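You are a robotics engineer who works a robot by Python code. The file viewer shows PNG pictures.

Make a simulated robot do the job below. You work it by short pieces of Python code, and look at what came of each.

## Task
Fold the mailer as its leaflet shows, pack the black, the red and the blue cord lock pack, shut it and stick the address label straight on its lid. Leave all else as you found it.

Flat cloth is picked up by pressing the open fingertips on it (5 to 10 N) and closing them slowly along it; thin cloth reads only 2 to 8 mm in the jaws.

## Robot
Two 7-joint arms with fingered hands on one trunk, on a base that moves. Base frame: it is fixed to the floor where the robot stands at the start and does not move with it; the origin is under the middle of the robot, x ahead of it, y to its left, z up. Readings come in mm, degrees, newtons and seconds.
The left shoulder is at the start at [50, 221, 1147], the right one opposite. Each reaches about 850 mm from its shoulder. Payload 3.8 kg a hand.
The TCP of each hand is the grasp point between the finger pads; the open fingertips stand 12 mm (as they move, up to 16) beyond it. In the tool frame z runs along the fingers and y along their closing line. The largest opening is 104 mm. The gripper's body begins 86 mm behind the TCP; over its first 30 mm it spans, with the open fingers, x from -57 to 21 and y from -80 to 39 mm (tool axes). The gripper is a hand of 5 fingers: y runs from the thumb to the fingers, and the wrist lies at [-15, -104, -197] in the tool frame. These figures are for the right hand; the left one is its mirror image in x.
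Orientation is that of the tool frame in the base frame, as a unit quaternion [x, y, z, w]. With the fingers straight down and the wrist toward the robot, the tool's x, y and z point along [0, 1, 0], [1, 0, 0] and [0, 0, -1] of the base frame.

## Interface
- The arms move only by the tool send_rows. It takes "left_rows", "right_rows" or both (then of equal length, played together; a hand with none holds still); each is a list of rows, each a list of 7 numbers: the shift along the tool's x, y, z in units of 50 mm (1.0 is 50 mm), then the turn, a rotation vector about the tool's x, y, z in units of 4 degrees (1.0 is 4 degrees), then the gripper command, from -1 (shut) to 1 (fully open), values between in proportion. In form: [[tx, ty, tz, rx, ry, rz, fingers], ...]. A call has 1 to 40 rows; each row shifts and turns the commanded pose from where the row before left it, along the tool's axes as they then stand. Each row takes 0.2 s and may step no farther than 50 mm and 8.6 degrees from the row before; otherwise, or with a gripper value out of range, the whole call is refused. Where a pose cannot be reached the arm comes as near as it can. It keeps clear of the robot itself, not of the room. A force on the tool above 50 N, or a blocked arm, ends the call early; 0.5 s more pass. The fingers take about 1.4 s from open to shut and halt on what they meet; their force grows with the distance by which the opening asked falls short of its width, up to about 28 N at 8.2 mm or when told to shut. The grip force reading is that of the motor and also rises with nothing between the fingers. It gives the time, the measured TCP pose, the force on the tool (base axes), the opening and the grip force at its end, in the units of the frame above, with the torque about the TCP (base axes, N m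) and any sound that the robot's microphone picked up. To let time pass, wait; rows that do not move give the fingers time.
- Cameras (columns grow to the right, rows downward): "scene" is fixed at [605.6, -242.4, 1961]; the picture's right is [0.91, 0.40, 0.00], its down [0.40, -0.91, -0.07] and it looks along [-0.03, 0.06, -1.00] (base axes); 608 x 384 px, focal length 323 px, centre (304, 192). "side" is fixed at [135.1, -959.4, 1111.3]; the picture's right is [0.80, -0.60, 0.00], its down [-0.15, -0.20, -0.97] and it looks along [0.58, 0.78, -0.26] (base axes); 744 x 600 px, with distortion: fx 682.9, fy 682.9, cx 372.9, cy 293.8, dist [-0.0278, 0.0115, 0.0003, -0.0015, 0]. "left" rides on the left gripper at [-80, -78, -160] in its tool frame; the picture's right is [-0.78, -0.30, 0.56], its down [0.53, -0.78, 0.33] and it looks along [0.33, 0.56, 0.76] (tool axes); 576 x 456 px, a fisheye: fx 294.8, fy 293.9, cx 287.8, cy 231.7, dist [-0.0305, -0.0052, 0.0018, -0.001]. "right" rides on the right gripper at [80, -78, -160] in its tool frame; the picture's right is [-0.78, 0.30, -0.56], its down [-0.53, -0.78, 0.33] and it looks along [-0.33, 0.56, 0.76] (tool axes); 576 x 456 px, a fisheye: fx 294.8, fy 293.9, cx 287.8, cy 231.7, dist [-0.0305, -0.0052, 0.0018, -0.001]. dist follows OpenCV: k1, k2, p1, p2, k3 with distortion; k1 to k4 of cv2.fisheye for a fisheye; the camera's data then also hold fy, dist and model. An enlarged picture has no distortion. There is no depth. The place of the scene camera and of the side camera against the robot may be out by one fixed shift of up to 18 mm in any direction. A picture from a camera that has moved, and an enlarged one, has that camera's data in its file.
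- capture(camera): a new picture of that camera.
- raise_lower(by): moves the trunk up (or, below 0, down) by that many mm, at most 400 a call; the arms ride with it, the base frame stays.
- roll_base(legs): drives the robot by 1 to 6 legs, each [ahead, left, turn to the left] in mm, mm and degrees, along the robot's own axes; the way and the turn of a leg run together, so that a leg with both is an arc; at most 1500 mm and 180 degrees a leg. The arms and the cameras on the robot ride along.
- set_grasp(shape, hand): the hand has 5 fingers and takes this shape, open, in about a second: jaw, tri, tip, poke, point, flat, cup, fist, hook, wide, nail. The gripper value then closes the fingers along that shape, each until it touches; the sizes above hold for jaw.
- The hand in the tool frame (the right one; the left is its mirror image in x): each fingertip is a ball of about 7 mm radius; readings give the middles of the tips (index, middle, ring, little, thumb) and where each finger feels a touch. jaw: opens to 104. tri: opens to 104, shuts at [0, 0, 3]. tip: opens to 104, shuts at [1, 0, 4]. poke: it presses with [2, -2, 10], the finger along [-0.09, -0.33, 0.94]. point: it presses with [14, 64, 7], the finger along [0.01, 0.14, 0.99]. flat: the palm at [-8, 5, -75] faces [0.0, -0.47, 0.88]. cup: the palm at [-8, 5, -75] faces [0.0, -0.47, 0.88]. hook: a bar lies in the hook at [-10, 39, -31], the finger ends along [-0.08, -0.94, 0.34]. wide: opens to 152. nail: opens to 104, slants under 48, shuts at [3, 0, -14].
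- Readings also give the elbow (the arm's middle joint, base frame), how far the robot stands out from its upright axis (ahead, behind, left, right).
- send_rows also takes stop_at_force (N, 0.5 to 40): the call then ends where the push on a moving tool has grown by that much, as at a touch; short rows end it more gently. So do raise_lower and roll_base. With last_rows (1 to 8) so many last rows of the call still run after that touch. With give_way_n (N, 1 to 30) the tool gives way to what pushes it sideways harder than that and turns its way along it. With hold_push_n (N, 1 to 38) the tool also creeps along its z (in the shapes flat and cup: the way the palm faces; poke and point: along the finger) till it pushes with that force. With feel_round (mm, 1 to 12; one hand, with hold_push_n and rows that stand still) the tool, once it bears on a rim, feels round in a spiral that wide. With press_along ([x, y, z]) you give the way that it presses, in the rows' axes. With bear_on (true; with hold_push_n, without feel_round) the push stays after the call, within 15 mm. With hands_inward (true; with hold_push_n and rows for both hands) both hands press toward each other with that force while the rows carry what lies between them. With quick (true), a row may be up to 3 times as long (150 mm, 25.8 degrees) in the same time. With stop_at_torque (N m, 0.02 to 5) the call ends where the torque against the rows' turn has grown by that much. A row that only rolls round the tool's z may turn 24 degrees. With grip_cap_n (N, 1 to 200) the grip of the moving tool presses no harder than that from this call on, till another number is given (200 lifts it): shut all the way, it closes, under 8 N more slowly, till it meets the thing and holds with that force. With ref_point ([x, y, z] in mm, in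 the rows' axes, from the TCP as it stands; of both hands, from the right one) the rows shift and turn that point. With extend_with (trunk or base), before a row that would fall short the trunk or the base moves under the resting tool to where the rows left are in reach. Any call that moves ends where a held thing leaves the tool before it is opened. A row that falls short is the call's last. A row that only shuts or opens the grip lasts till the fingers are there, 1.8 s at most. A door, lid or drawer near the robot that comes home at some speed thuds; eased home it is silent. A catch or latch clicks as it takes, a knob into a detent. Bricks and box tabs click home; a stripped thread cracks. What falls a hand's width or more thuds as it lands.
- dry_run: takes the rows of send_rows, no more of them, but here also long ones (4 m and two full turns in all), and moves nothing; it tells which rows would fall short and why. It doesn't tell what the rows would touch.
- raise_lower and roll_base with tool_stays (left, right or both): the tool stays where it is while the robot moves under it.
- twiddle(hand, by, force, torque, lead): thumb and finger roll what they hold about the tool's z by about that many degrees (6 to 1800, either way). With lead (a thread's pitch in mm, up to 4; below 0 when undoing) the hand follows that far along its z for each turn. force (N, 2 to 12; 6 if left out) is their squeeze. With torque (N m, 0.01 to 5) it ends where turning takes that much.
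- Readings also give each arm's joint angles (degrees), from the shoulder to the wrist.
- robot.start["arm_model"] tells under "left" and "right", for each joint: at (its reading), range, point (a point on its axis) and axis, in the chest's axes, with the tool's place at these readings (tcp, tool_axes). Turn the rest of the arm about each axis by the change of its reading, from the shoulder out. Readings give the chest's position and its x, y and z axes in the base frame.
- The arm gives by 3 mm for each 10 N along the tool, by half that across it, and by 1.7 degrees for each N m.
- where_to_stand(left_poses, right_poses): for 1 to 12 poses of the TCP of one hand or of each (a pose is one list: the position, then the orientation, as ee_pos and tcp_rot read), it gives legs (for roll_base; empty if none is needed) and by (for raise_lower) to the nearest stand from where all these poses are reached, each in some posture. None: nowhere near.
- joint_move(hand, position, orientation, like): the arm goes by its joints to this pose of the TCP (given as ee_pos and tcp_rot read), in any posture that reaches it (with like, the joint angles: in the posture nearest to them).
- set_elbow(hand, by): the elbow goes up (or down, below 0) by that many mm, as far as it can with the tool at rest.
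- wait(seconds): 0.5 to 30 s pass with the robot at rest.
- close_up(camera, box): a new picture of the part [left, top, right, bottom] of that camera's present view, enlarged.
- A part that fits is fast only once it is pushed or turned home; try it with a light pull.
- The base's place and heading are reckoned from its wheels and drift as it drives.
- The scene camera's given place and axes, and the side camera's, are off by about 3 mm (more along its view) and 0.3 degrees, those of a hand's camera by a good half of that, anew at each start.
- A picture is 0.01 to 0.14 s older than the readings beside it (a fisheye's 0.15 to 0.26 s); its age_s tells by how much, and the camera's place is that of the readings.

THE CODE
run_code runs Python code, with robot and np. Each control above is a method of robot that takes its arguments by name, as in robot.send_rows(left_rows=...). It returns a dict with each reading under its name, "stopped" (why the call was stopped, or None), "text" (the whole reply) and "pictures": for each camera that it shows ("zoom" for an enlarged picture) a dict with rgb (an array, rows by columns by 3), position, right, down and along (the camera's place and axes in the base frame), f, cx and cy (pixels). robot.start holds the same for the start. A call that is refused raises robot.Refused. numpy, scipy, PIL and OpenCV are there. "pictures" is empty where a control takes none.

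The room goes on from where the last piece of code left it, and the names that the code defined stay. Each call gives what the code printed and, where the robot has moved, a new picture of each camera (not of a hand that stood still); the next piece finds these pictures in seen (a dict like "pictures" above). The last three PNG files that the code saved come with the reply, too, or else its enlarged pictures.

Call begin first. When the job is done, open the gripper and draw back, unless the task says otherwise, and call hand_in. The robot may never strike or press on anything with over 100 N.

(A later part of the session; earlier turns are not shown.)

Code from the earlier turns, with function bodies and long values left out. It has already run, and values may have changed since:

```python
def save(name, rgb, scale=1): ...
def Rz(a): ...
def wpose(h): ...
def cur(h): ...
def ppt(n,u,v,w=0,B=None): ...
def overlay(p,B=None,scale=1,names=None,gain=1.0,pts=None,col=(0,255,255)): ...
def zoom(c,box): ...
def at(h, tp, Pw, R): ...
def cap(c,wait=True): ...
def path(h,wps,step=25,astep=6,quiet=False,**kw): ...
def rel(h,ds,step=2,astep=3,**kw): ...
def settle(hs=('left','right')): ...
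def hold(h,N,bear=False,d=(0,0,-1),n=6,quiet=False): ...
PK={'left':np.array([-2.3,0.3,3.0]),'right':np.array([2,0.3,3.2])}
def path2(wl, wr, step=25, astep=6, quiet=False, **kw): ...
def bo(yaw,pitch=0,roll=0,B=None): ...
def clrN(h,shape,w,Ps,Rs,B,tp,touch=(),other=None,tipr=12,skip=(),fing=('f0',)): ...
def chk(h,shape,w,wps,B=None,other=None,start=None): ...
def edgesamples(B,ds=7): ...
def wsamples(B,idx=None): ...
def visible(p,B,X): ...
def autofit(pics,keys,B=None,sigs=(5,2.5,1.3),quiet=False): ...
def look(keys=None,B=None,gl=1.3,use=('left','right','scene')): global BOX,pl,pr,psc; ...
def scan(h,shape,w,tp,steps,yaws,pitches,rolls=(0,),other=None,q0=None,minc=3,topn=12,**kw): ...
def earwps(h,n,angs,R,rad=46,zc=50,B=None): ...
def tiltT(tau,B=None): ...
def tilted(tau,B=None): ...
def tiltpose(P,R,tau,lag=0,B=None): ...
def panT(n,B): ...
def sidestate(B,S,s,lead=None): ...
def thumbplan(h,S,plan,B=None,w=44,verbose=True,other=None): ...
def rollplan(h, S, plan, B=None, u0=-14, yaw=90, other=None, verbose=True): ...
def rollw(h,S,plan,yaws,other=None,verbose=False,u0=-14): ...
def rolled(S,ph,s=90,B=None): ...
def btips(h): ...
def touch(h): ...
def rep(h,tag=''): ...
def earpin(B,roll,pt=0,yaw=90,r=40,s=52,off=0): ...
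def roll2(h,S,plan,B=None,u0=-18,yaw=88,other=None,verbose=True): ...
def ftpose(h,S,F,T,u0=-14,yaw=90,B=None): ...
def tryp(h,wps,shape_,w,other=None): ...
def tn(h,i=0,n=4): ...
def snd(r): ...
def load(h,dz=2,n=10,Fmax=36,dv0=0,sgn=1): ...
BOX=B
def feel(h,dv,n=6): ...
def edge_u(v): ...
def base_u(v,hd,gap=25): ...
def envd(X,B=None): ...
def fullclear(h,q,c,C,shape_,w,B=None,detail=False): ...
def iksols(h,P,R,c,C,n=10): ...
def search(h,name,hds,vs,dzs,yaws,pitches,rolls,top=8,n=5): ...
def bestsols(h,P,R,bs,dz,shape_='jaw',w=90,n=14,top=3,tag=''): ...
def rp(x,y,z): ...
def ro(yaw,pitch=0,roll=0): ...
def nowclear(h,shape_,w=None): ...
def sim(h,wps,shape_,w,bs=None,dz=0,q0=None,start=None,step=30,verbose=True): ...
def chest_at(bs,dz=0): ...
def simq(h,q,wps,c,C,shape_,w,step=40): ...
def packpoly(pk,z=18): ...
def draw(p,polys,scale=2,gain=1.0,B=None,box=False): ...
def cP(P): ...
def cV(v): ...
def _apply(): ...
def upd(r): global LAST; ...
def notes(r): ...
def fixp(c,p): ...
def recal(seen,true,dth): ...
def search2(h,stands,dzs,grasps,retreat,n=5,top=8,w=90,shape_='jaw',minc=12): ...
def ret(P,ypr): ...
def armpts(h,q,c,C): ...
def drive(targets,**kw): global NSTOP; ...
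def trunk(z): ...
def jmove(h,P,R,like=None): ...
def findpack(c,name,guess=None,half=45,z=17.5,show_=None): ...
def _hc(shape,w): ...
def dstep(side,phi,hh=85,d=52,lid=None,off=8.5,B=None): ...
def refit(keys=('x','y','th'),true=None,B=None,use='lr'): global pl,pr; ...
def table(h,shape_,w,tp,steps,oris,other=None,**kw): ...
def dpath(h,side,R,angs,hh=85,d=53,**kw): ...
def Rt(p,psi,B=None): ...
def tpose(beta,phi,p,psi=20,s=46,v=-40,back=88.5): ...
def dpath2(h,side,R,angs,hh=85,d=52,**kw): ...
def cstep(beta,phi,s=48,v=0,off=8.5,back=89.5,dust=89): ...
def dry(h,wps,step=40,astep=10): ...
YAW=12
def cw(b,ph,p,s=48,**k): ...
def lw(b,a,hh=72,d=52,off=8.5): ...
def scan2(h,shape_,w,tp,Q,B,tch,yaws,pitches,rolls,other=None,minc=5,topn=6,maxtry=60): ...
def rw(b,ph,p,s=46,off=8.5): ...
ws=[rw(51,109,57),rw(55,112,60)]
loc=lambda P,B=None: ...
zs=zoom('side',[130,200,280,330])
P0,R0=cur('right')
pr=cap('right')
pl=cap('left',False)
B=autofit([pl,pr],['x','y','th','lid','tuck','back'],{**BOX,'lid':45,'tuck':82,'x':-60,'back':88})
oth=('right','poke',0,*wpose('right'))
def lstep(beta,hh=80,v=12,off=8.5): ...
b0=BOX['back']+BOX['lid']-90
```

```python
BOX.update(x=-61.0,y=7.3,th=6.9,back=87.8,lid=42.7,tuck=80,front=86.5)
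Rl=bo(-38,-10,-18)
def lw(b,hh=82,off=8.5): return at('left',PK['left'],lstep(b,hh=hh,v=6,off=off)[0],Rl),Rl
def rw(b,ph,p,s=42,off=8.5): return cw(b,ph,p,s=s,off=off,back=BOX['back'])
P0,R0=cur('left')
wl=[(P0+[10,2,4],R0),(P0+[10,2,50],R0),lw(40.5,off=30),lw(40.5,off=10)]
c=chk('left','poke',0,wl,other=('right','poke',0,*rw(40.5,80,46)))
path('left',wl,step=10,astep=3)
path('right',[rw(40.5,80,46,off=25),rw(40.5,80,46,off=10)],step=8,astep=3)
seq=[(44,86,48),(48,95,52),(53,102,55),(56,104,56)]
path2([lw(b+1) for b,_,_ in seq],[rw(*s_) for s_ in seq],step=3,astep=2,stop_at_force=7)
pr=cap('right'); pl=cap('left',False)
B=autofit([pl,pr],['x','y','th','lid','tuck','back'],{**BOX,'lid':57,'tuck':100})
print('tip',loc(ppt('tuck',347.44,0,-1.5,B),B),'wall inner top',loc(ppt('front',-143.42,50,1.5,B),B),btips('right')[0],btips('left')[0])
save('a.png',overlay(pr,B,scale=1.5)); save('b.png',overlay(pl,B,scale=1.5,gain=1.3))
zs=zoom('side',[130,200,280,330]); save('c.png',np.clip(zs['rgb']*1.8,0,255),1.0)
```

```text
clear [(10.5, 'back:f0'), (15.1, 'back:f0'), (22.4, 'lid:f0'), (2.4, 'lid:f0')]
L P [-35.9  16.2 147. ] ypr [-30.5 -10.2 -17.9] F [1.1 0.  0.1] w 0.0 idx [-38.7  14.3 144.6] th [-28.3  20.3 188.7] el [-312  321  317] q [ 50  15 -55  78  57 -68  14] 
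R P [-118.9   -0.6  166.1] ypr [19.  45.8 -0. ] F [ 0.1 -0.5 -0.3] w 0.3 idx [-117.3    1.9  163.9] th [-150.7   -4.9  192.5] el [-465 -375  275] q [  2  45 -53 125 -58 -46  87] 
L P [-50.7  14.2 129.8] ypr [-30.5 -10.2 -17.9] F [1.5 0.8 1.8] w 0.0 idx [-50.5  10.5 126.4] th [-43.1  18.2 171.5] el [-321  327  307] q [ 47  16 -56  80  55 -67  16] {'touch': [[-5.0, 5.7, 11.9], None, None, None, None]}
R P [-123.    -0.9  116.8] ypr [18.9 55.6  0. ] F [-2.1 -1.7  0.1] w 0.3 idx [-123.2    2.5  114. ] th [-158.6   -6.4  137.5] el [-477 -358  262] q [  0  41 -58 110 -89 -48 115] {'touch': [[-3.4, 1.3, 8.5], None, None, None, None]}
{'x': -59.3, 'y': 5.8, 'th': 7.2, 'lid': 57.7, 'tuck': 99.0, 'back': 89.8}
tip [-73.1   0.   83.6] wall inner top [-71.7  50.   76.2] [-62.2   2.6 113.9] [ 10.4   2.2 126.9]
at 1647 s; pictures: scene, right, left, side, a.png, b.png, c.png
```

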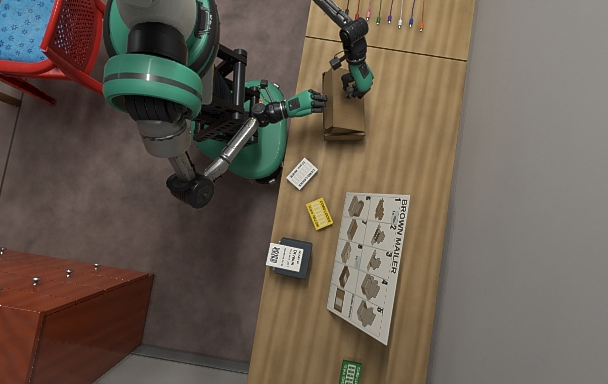

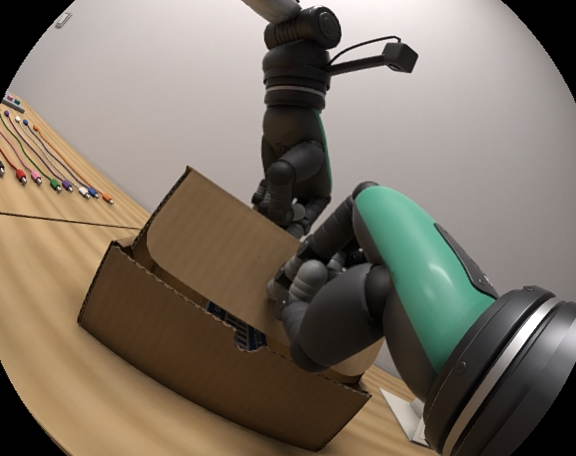

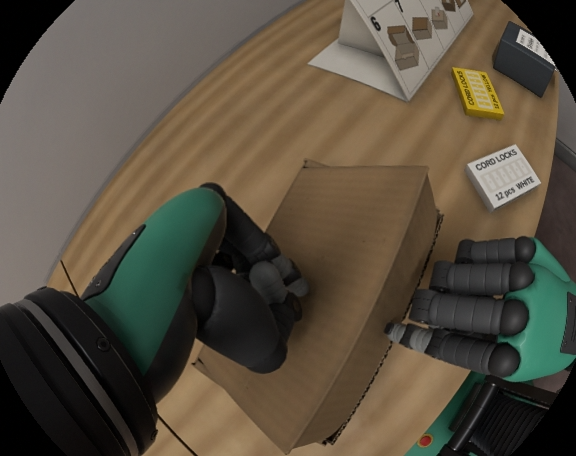

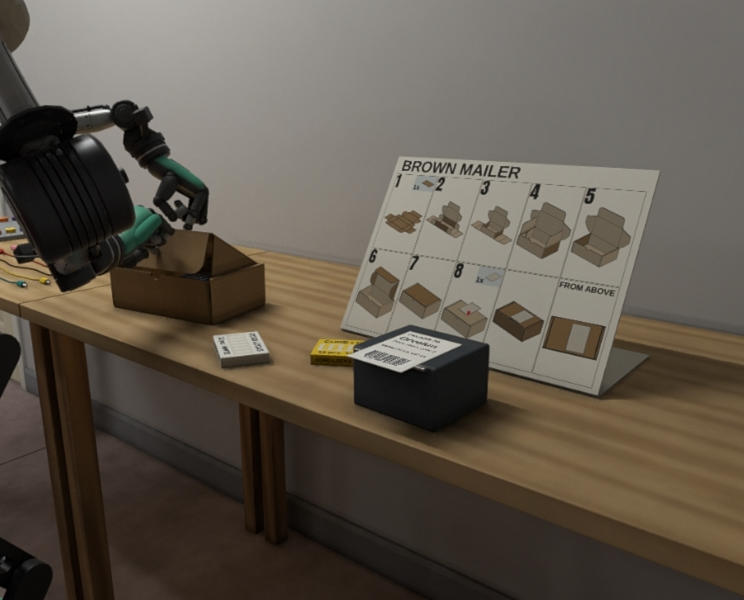

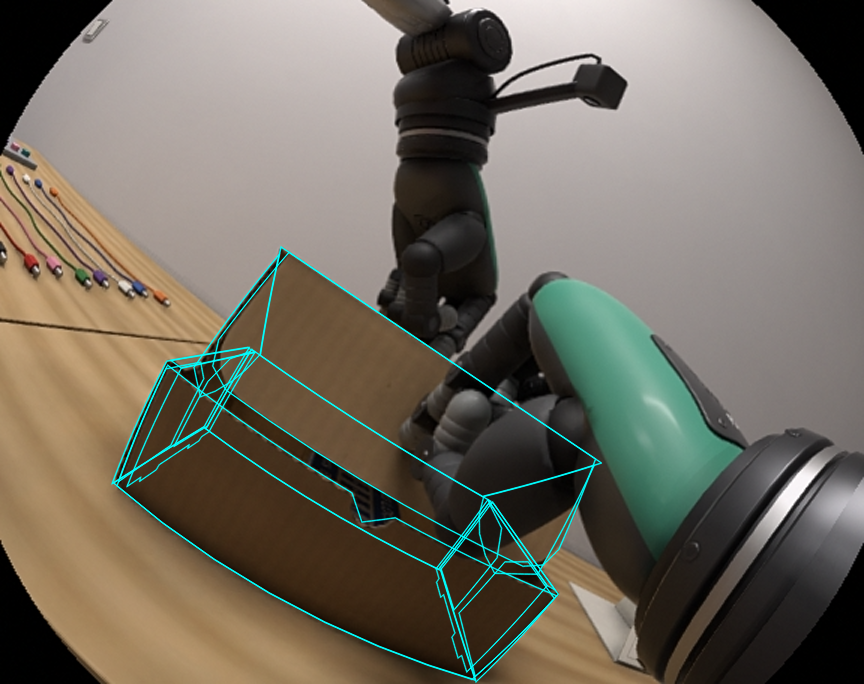

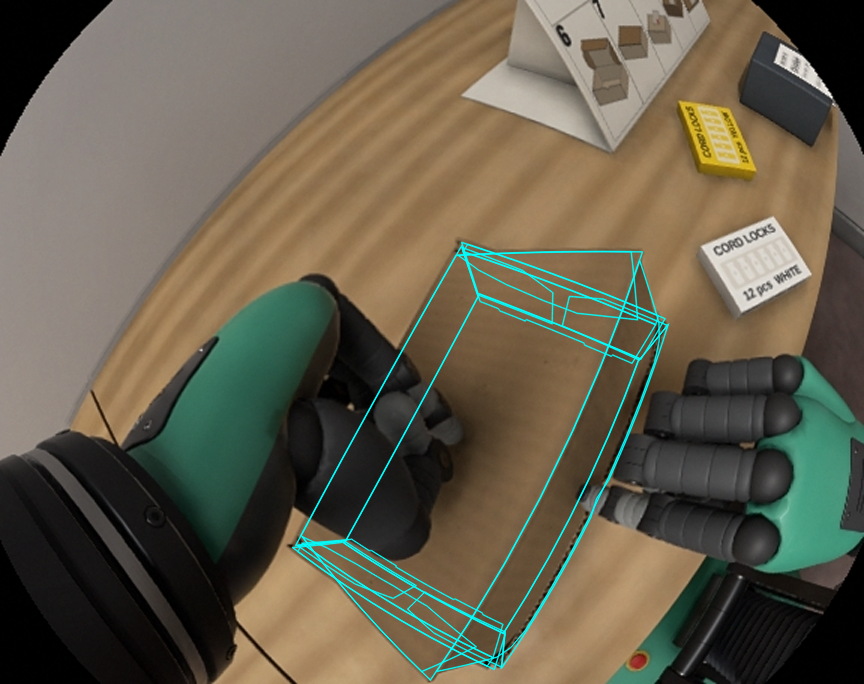

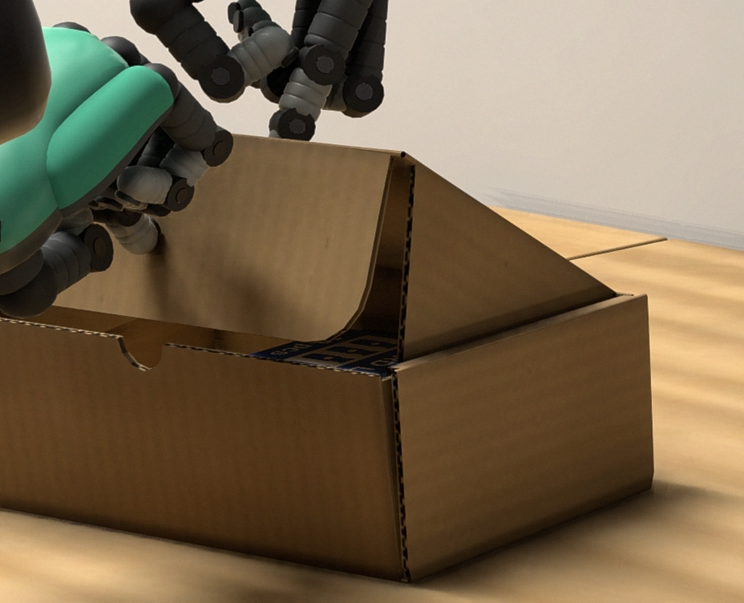

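```python
path2([lw(57)],[rw(56,111,57)],step=2,astep=2,stop_at_force=7)
pr=cap('right'); pl=cap('left',False)
B=autofit([pl,pr],['x','y','th','lid','tuck','back'],{**B,'tuck':104})
tp_=loc(ppt('tuck',347.44,0,-1.5,B),B)
print('tip',tp_,'wall inner top',loc(ppt('front',-143.42,50,1.5,B),B),btips('right')[0],btips('left')[0])
zl=zoom('left',[300,320,430,450]); save('b.png',np.clip(zl['rgb']*1.6,0,255),1.0)
zs=zoom('side',[130,200,280,330]); save('c.png',np.clip(zs['rgb']*1.8,0,255),1.0)
```

```text
L P [-50.3  14.  129.7] ypr [-30.5 -10.2 -17.9] F [2.4 1.2 1.2] w 0.0 idx [-50.7  11.3 127.4] th [-42.7  18.  171.4] el [-320  328  308] q [ 47  16 -56  80  55 -67  16] {'touch': [[-4.8, 3.5, 11.3], None, None, None, None]}
R P [-121.1   -2.   114. ] ypr [19.1 57.   0.3] F [-4.  -2.   0.6] w 0.3 idx [-118.7    0.5  112.9] th [-157.    -7.9  133.8] el [-471 -355  258] q [  1  40 -58 108 -92 -48 118] {'touch': [[-3.2, 4.1, 9.6], None, None, None, None]}
{'x': -60.4, 'y': 5.9, 'th': 7.2, 'lid': 58.5, 'tuck': 100.5, 'back': 89.0}
tip [-70.3   0.   82.9] wall inner top [-71.7  50.   76.2] [-58.    0.6 112.8] [  8.7   2.7 127. ]
at 1649 s; pictures: scene, side, b.png, c.png
```

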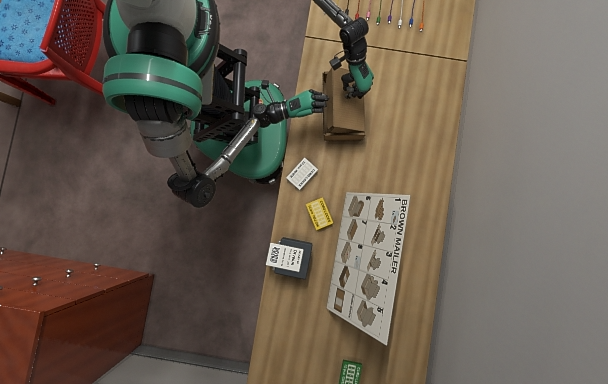

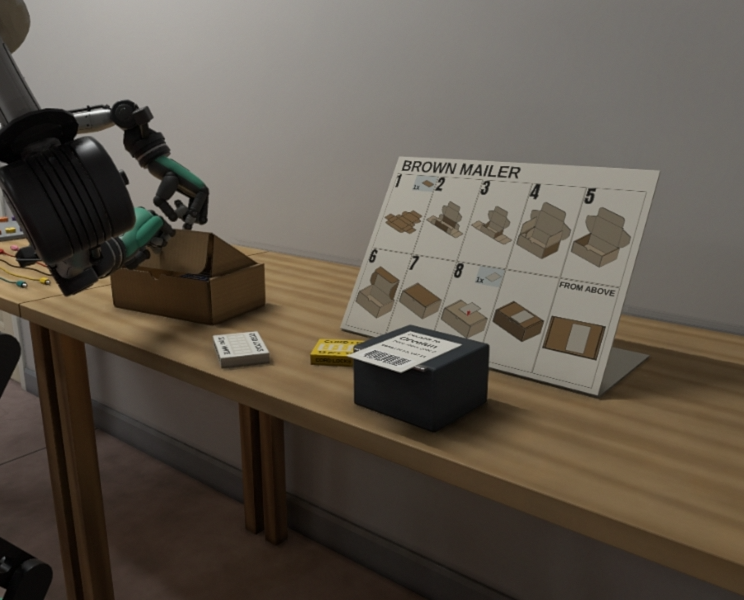

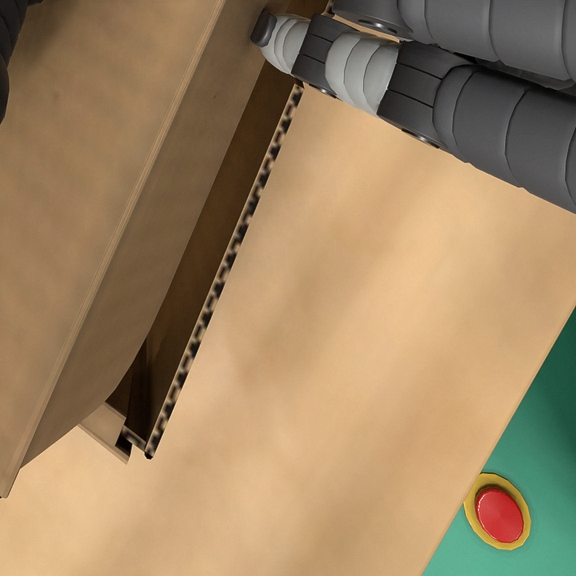

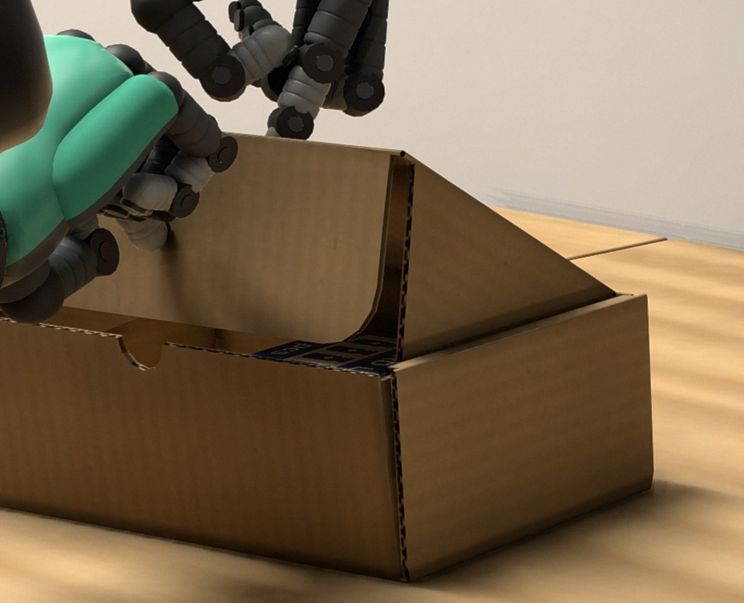

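```python
seq=[(60,111,58),(63,110,59),(66,106,59),(68,103,59)]
path2([lw(b+2) for b,_,_ in seq],[rw(*s_) for s_ in seq],step=3,astep=2,stop_at_force=7)
pr=cap('right'); pl=cap('left',False)
B=autofit([pl,pr],['x','y','th','lid','tuck','back'],{**B,'lid':70,'tuck':98})
print('tip',loc(ppt('tuck',347.44,0,-1.5,B),B),btips('right')[0],btips('left')[0])
zs=zoom('side',[130,200,280,330]); save('c.png',np.clip(zs['rgb']*1.8,0,255),1.0)
```

```text
L P [-60.9  14.  114.3] ypr [-30.5 -10.2 -17.9] F [ 1.2 -0.2  1.8] w 0.0 idx [-63.2  12.6 112.2] th [-53.2  18.1 156. ] el [-328  331  301] q [ 46  17 -57  82  54 -65  17] {'touch': [[-5.1, 2.4, 10.3], None, None, None, None]}
R P [-129.6   -2.    87.9] ypr [19.2 58.6  0.3] F [-1.6 -0.2  0. ] w 0.3 idx [-125.4    1.1   87.2] th [-166.    -8.1  106.7] el [-469 -345  251] q [  1  39 -61 102 -99 -52 125] {'touch': [[-4.7, 5.5, 10.3], None, None, None, None]}
{'x': -59.7, 'y': 7.2, 'th': 7.2, 'lid': 69.4, 'tuck': 102.8, 'back': 90.5}
tip [-67.6  -0.   52.1] [-65.9   1.9  88.4] [ -6.1   4.9 112.7]
at 1652 s; pictures: scene, right, left, side, c.png
```

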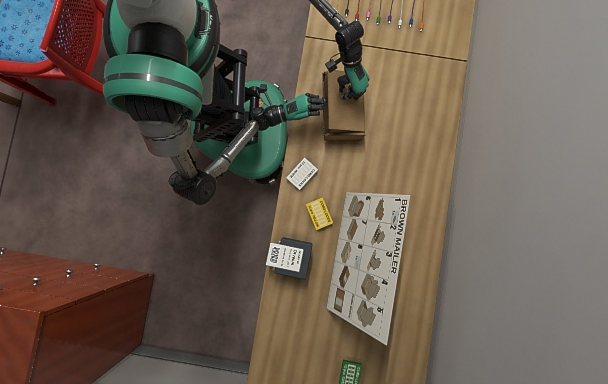

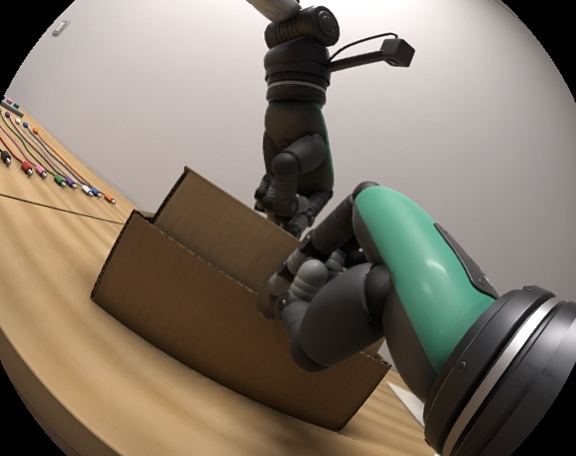

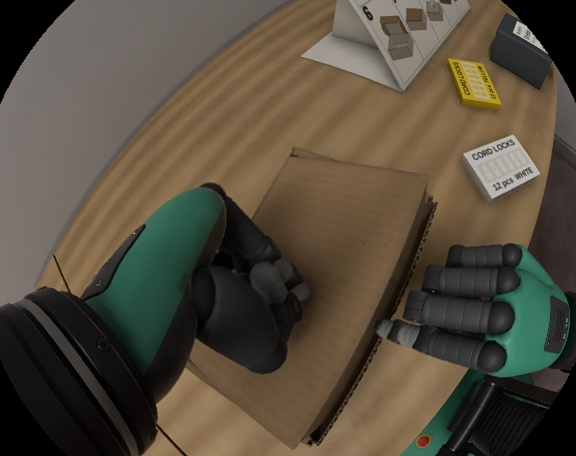

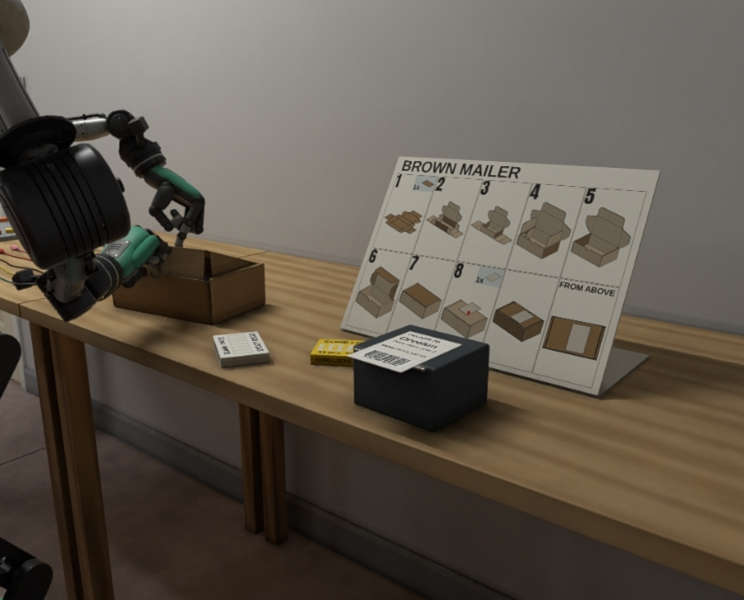

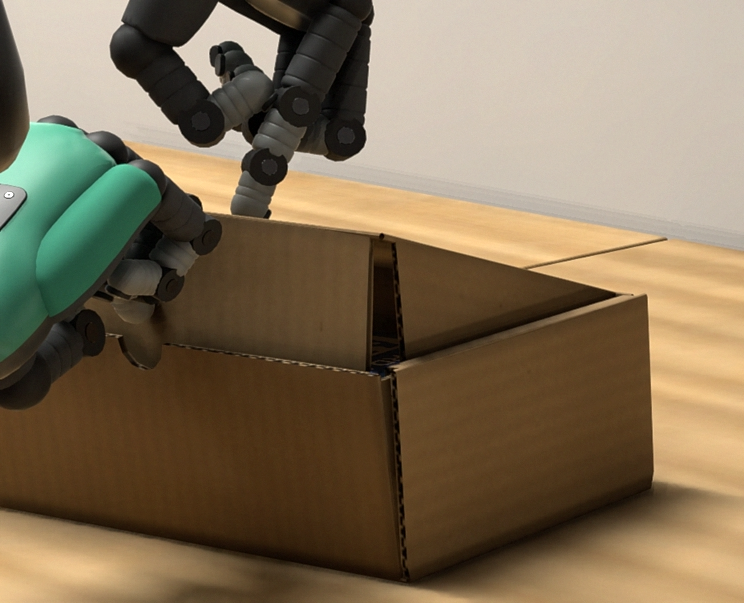

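```python
BOX.update(x=-60.0,y=6.8,th=7.2,back=89.5,lid=70,tuck=99)
P0,R0=cur('right')
path('right',[(P0+Rz(7)@np.array([-22,0,12]),R0),(P0+Rz(7)@np.array([-50,-50,60]),bo(20,48,0))],step=10,astep=3)
def lw2(b,p,r,hh=84,off=8.5):
    R=bo(-38,p,r); return at('left',PK['left'],lstep(b,hh=hh,v=4,off=off)[0],R),R
path('left',[lw2(76,-2,-14),lw2(84,8,-8),lw2(90,14,-4),lw2(94,16,-2)],step=2,astep=2,stop_at_force=8)
rep('left')
pr=cap('right'); pl=cap('left',False)
B=autofit([pl,pr],['x','y','th','lid','back','front'],{**BOX,'lid':90,'tuck':87})
save('a.png',overlay(pr,B,scale=1.5)); save('b.png',overlay(pl,B,scale=1.5,gain=1.3))
zs=zoom('side',[105,215,275,335]); save('c.png',np.clip(zs['rgb']*1.8,0,255),1.3)
```

```text
R P [-171.2  -59.   147. ] ypr [27.1 47.7  0.1] F [-0.4  0.6  0.2] w 0.3 idx [-170.5  -55.3  145.1] th [-202.7  -68.1  172.4] el [-480 -435  351] q [ -5  64 -55 128 -80 -43 117] 
off by [-0.2 -3.3  2.5]
L P [-75.3   8.3  84.1] ypr [-30.3  16.   -2.1] F [-0.5  1.3  4. ] w 0.0 idx [-84.3   8.   82.6] th [-90.1  11.9 123.9] el [-406  360  252] q [ 27  24 -60 100   9 -44  34] {'touch': [[-6.8, -5.6, 8.0], None, None, None, None]}
 [-0.6  0.6  4.1] [[-22.4, 4.7, 83.3], [-22.2, 22.3, 127.4], [-29.2, 8.9, 123.8]] w 0.0 gf 0.0 [True, False, False, False, False]
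{'x': -59.7, 'y': 8.0, 'th': 7.3, 'lid': 89.8, 'back': 91.6, 'front': 88.5}
at 1660 s; pictures: scene, right, left, side, a.png, b.png, c.png
```

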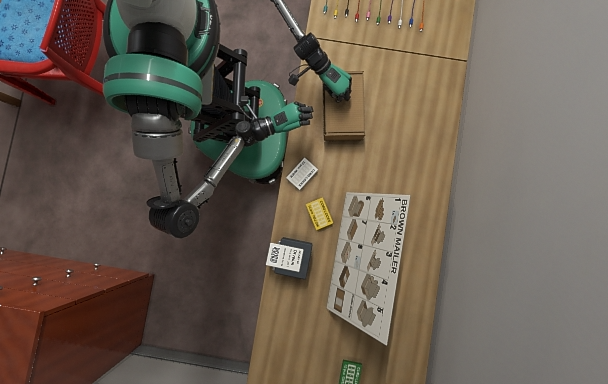

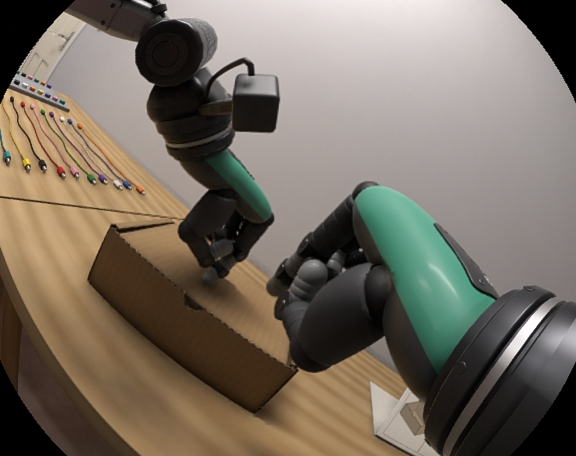

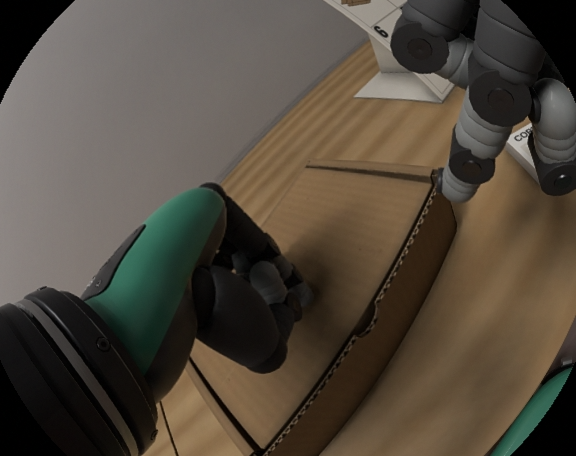

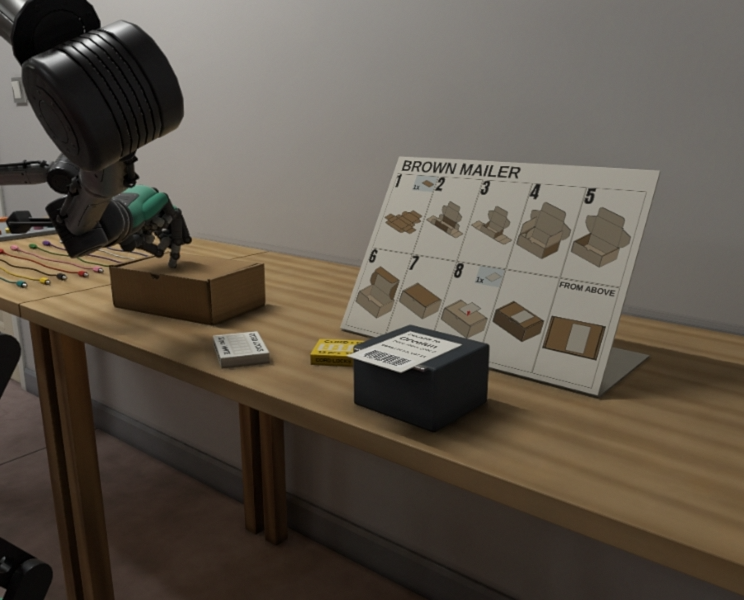

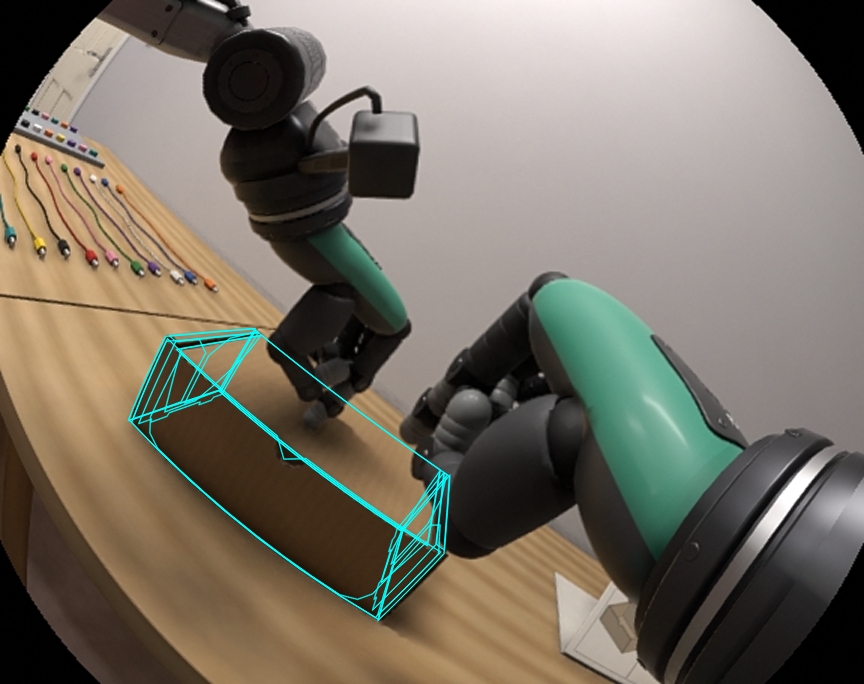

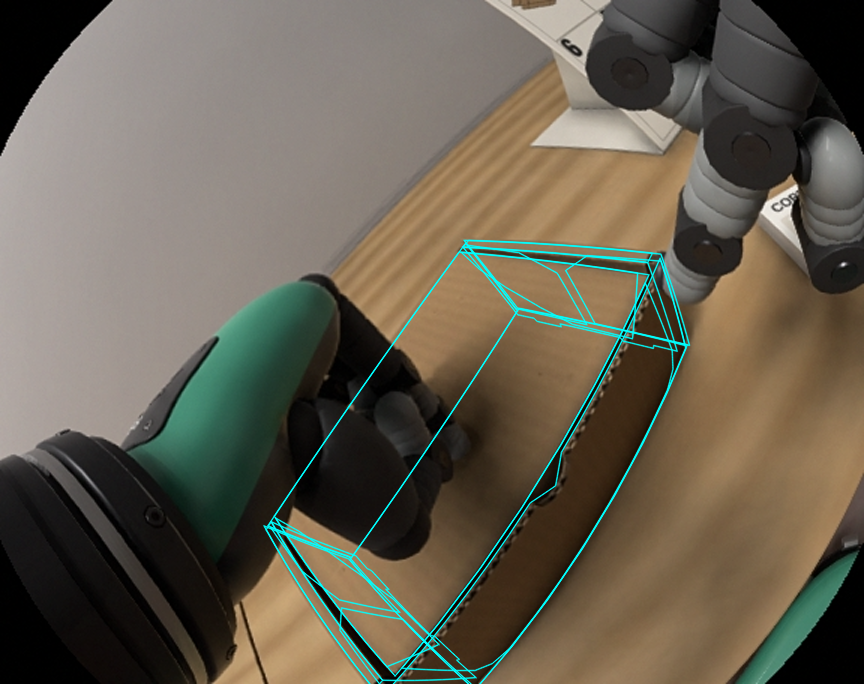

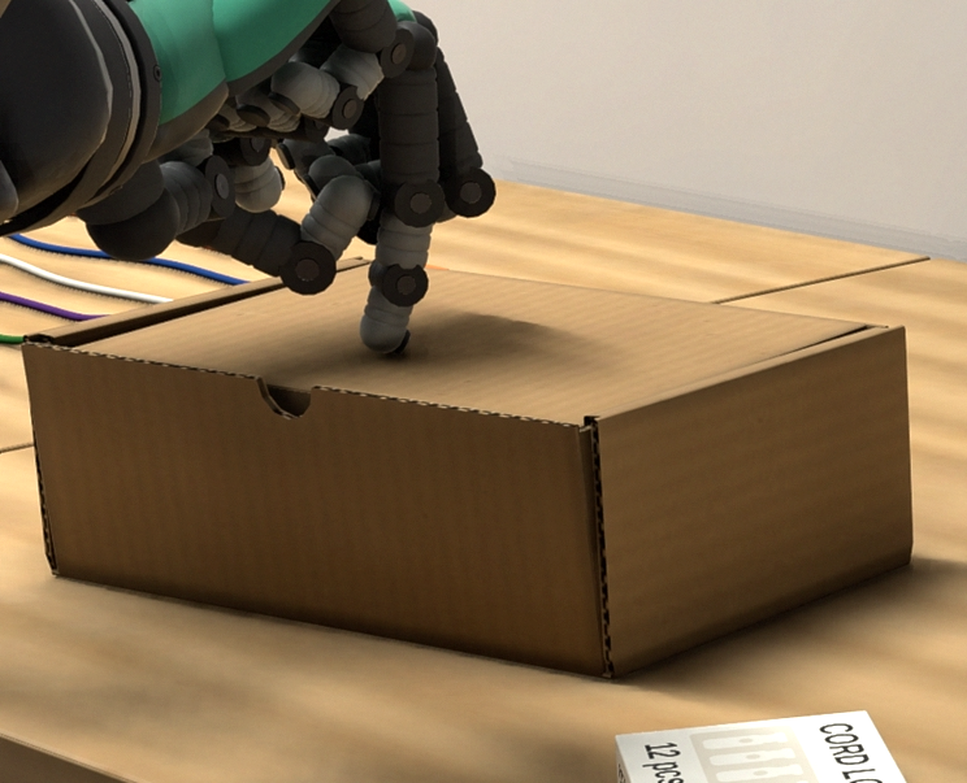

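```python
hold('left',7,bear=True)
upd(robot.wait(seconds=30)); rep('left')
rel('left',[0,0,14],step=2,quiet=True); settle(('left',))
P0,R0=cur('left')
path2([(P0+[-10,60,110],bo(-25,18,-8))],[(cur('right')[0]+[30,-50,60],bo(20,25,0))],step=15,astep=4)
upd(robot.wait(seconds=5))
pr=cap('right'); pl=cap('left',False)
B=autofit([pl,pr],['x','y','th','lid','back','front'],{**BOX,'lid':88,'tuck':88,'back':90,'front':87})
save('a.png',overlay(pr,B,scale=1.5,names=['lid','front'])); save('b.png',overlay(pl,B,scale=1.5,gain=1.3,names=['lid','front']))
zs=zoom('side',[105,215,275,335]); save('c.png',np.clip(zs['rgb']*1.8,0,255),1.3)
```

```text
L P [-75.5   8.2  84.1] ypr [-30.3  16.1  -1.9] F [-1.2  2.   6. ] w 0.0 idx [-83.7   8.5  82.3] th [-90.3  11.6 123.9] el [-411  358  256] q [ 27  24 -60 100   9 -44  34] {'touch': [[-6.9, -6.3, 8.2], None, None, None, None]}
 [0.5 0.6 7.6] [[-22.8, 4.6, 81.5], [-21.8, 22.0, 125.6], [-28.8, 8.6, 121.9]] w 0.0 gf 0.1 [True, False, False, False, False]
off by [-0.5  0.4 -4.9]
L P [-84.9  68.6 205.1] ypr [-17.8  17.8  -8.1] F [-0.3 -0.7  0.6] w 0.0 idx [-85.6  66.3 201.8] th [-99.9  73.2 244.7] el [-422  400  267] q [ 25  33 -48 122  12 -62  44] 
R P [-140.2 -106.4  207.9] ypr [27.2 24.8  0.1] F [-0.6  1.4  0.1] w 0.3 idx [-140.3 -103.2  205.2] th [-160.6 -110.   243.8] el [-446 -472  449] q [ 12  84 -47 142  -8 -37  79] 
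{'x': -59.4, 'y': 8.1, 'th': 7.4, 'lid': 88.4, 'back': 91.8, 'front': 89.8}
at 1702 s; pictures: scene, right, left, side, a.png, b.png, c.png
```

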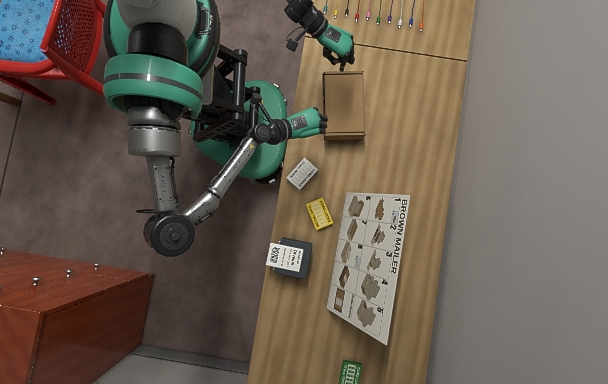

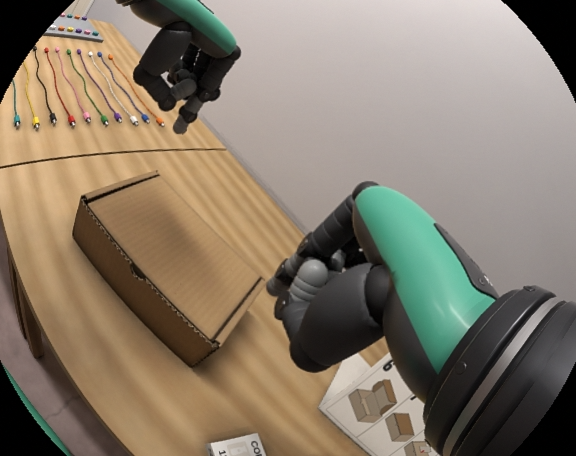

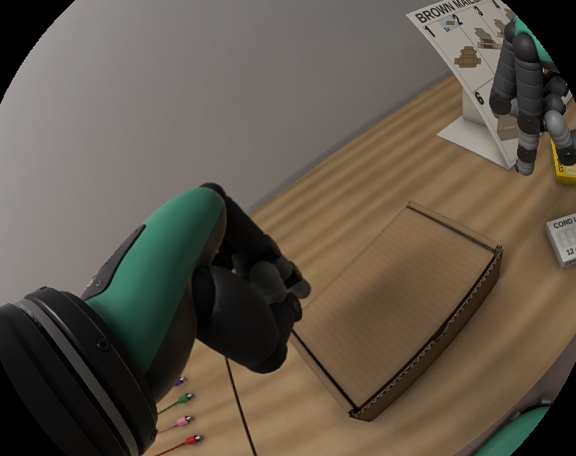

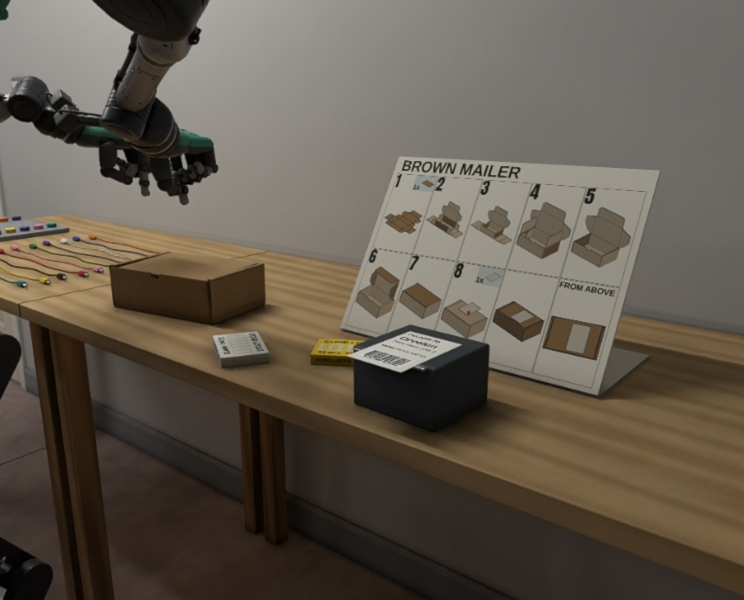

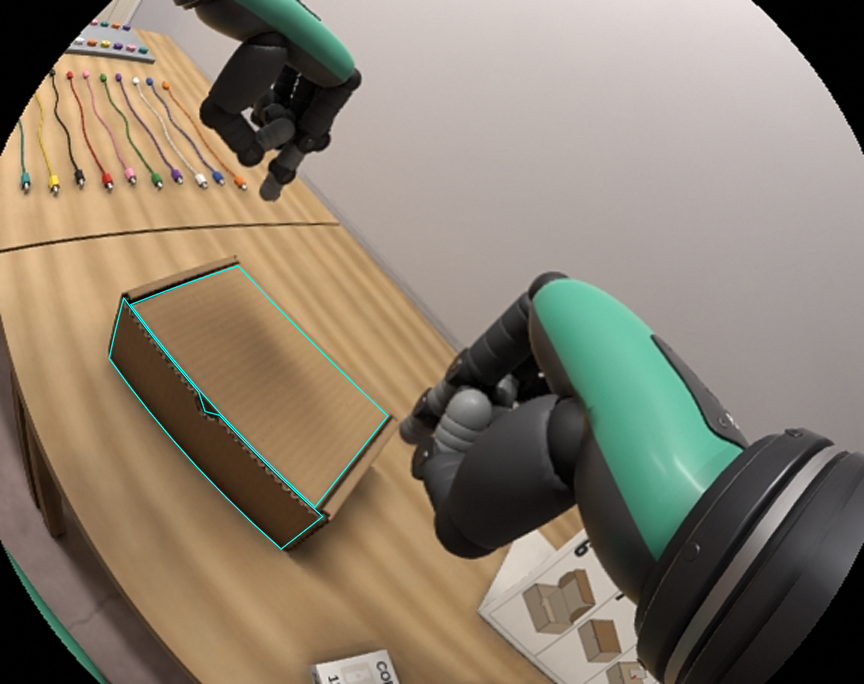

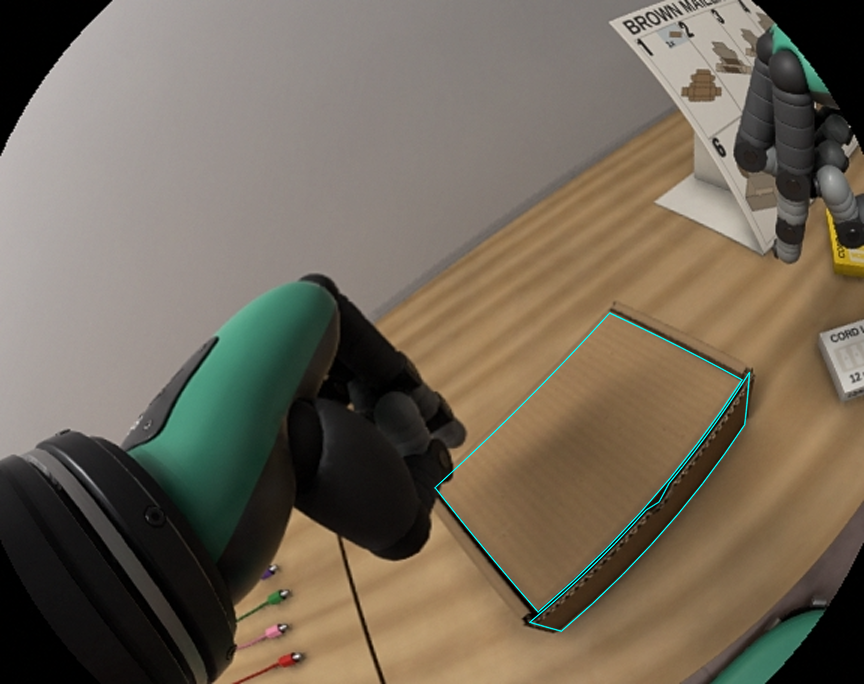

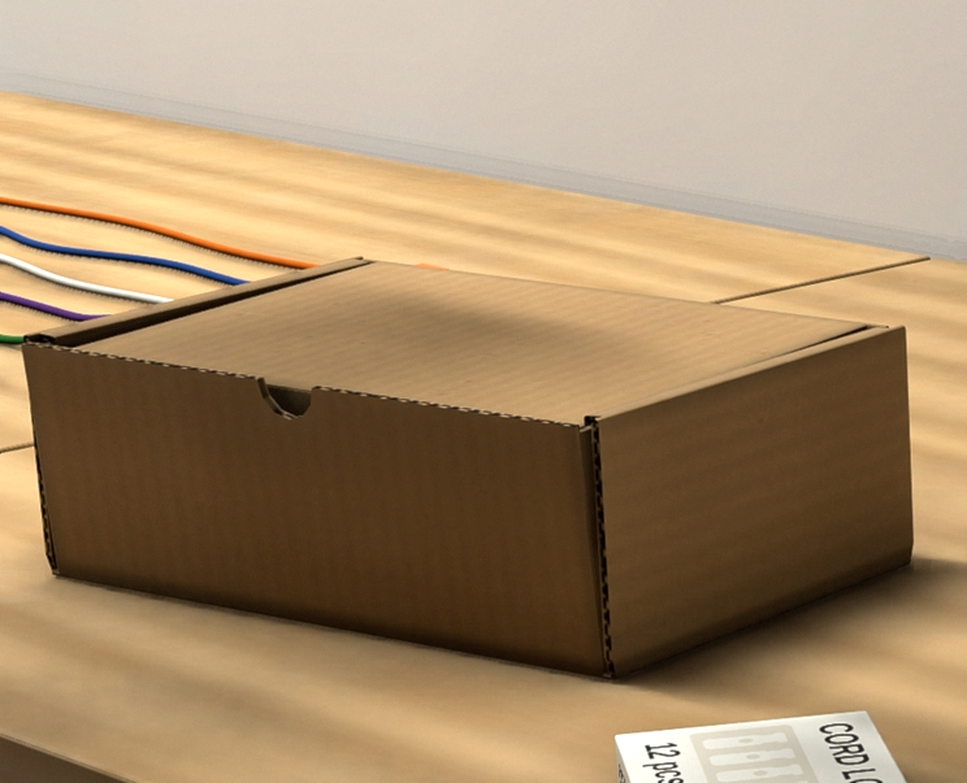

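```python
BOX.update(x=-59.6,y=7.6,th=7.3,back=91,lid=90,front=86.5,tuck=88)
z1=zoom('side',[425,262,615,392]); save('a.png',np.clip(z1['rgb']*1.2,0,255),1.6)
z2=zoom('side',[340,315,500,440]); save('b.png',np.clip(z2['rgb']*1.3,0,255),1.6)
z3=zoom('scene',[255,225,325,295]); save('c.png',z3['rgb'],2)
```

```text
at 1702 s; pictures: a.png, b.png, c.png
```

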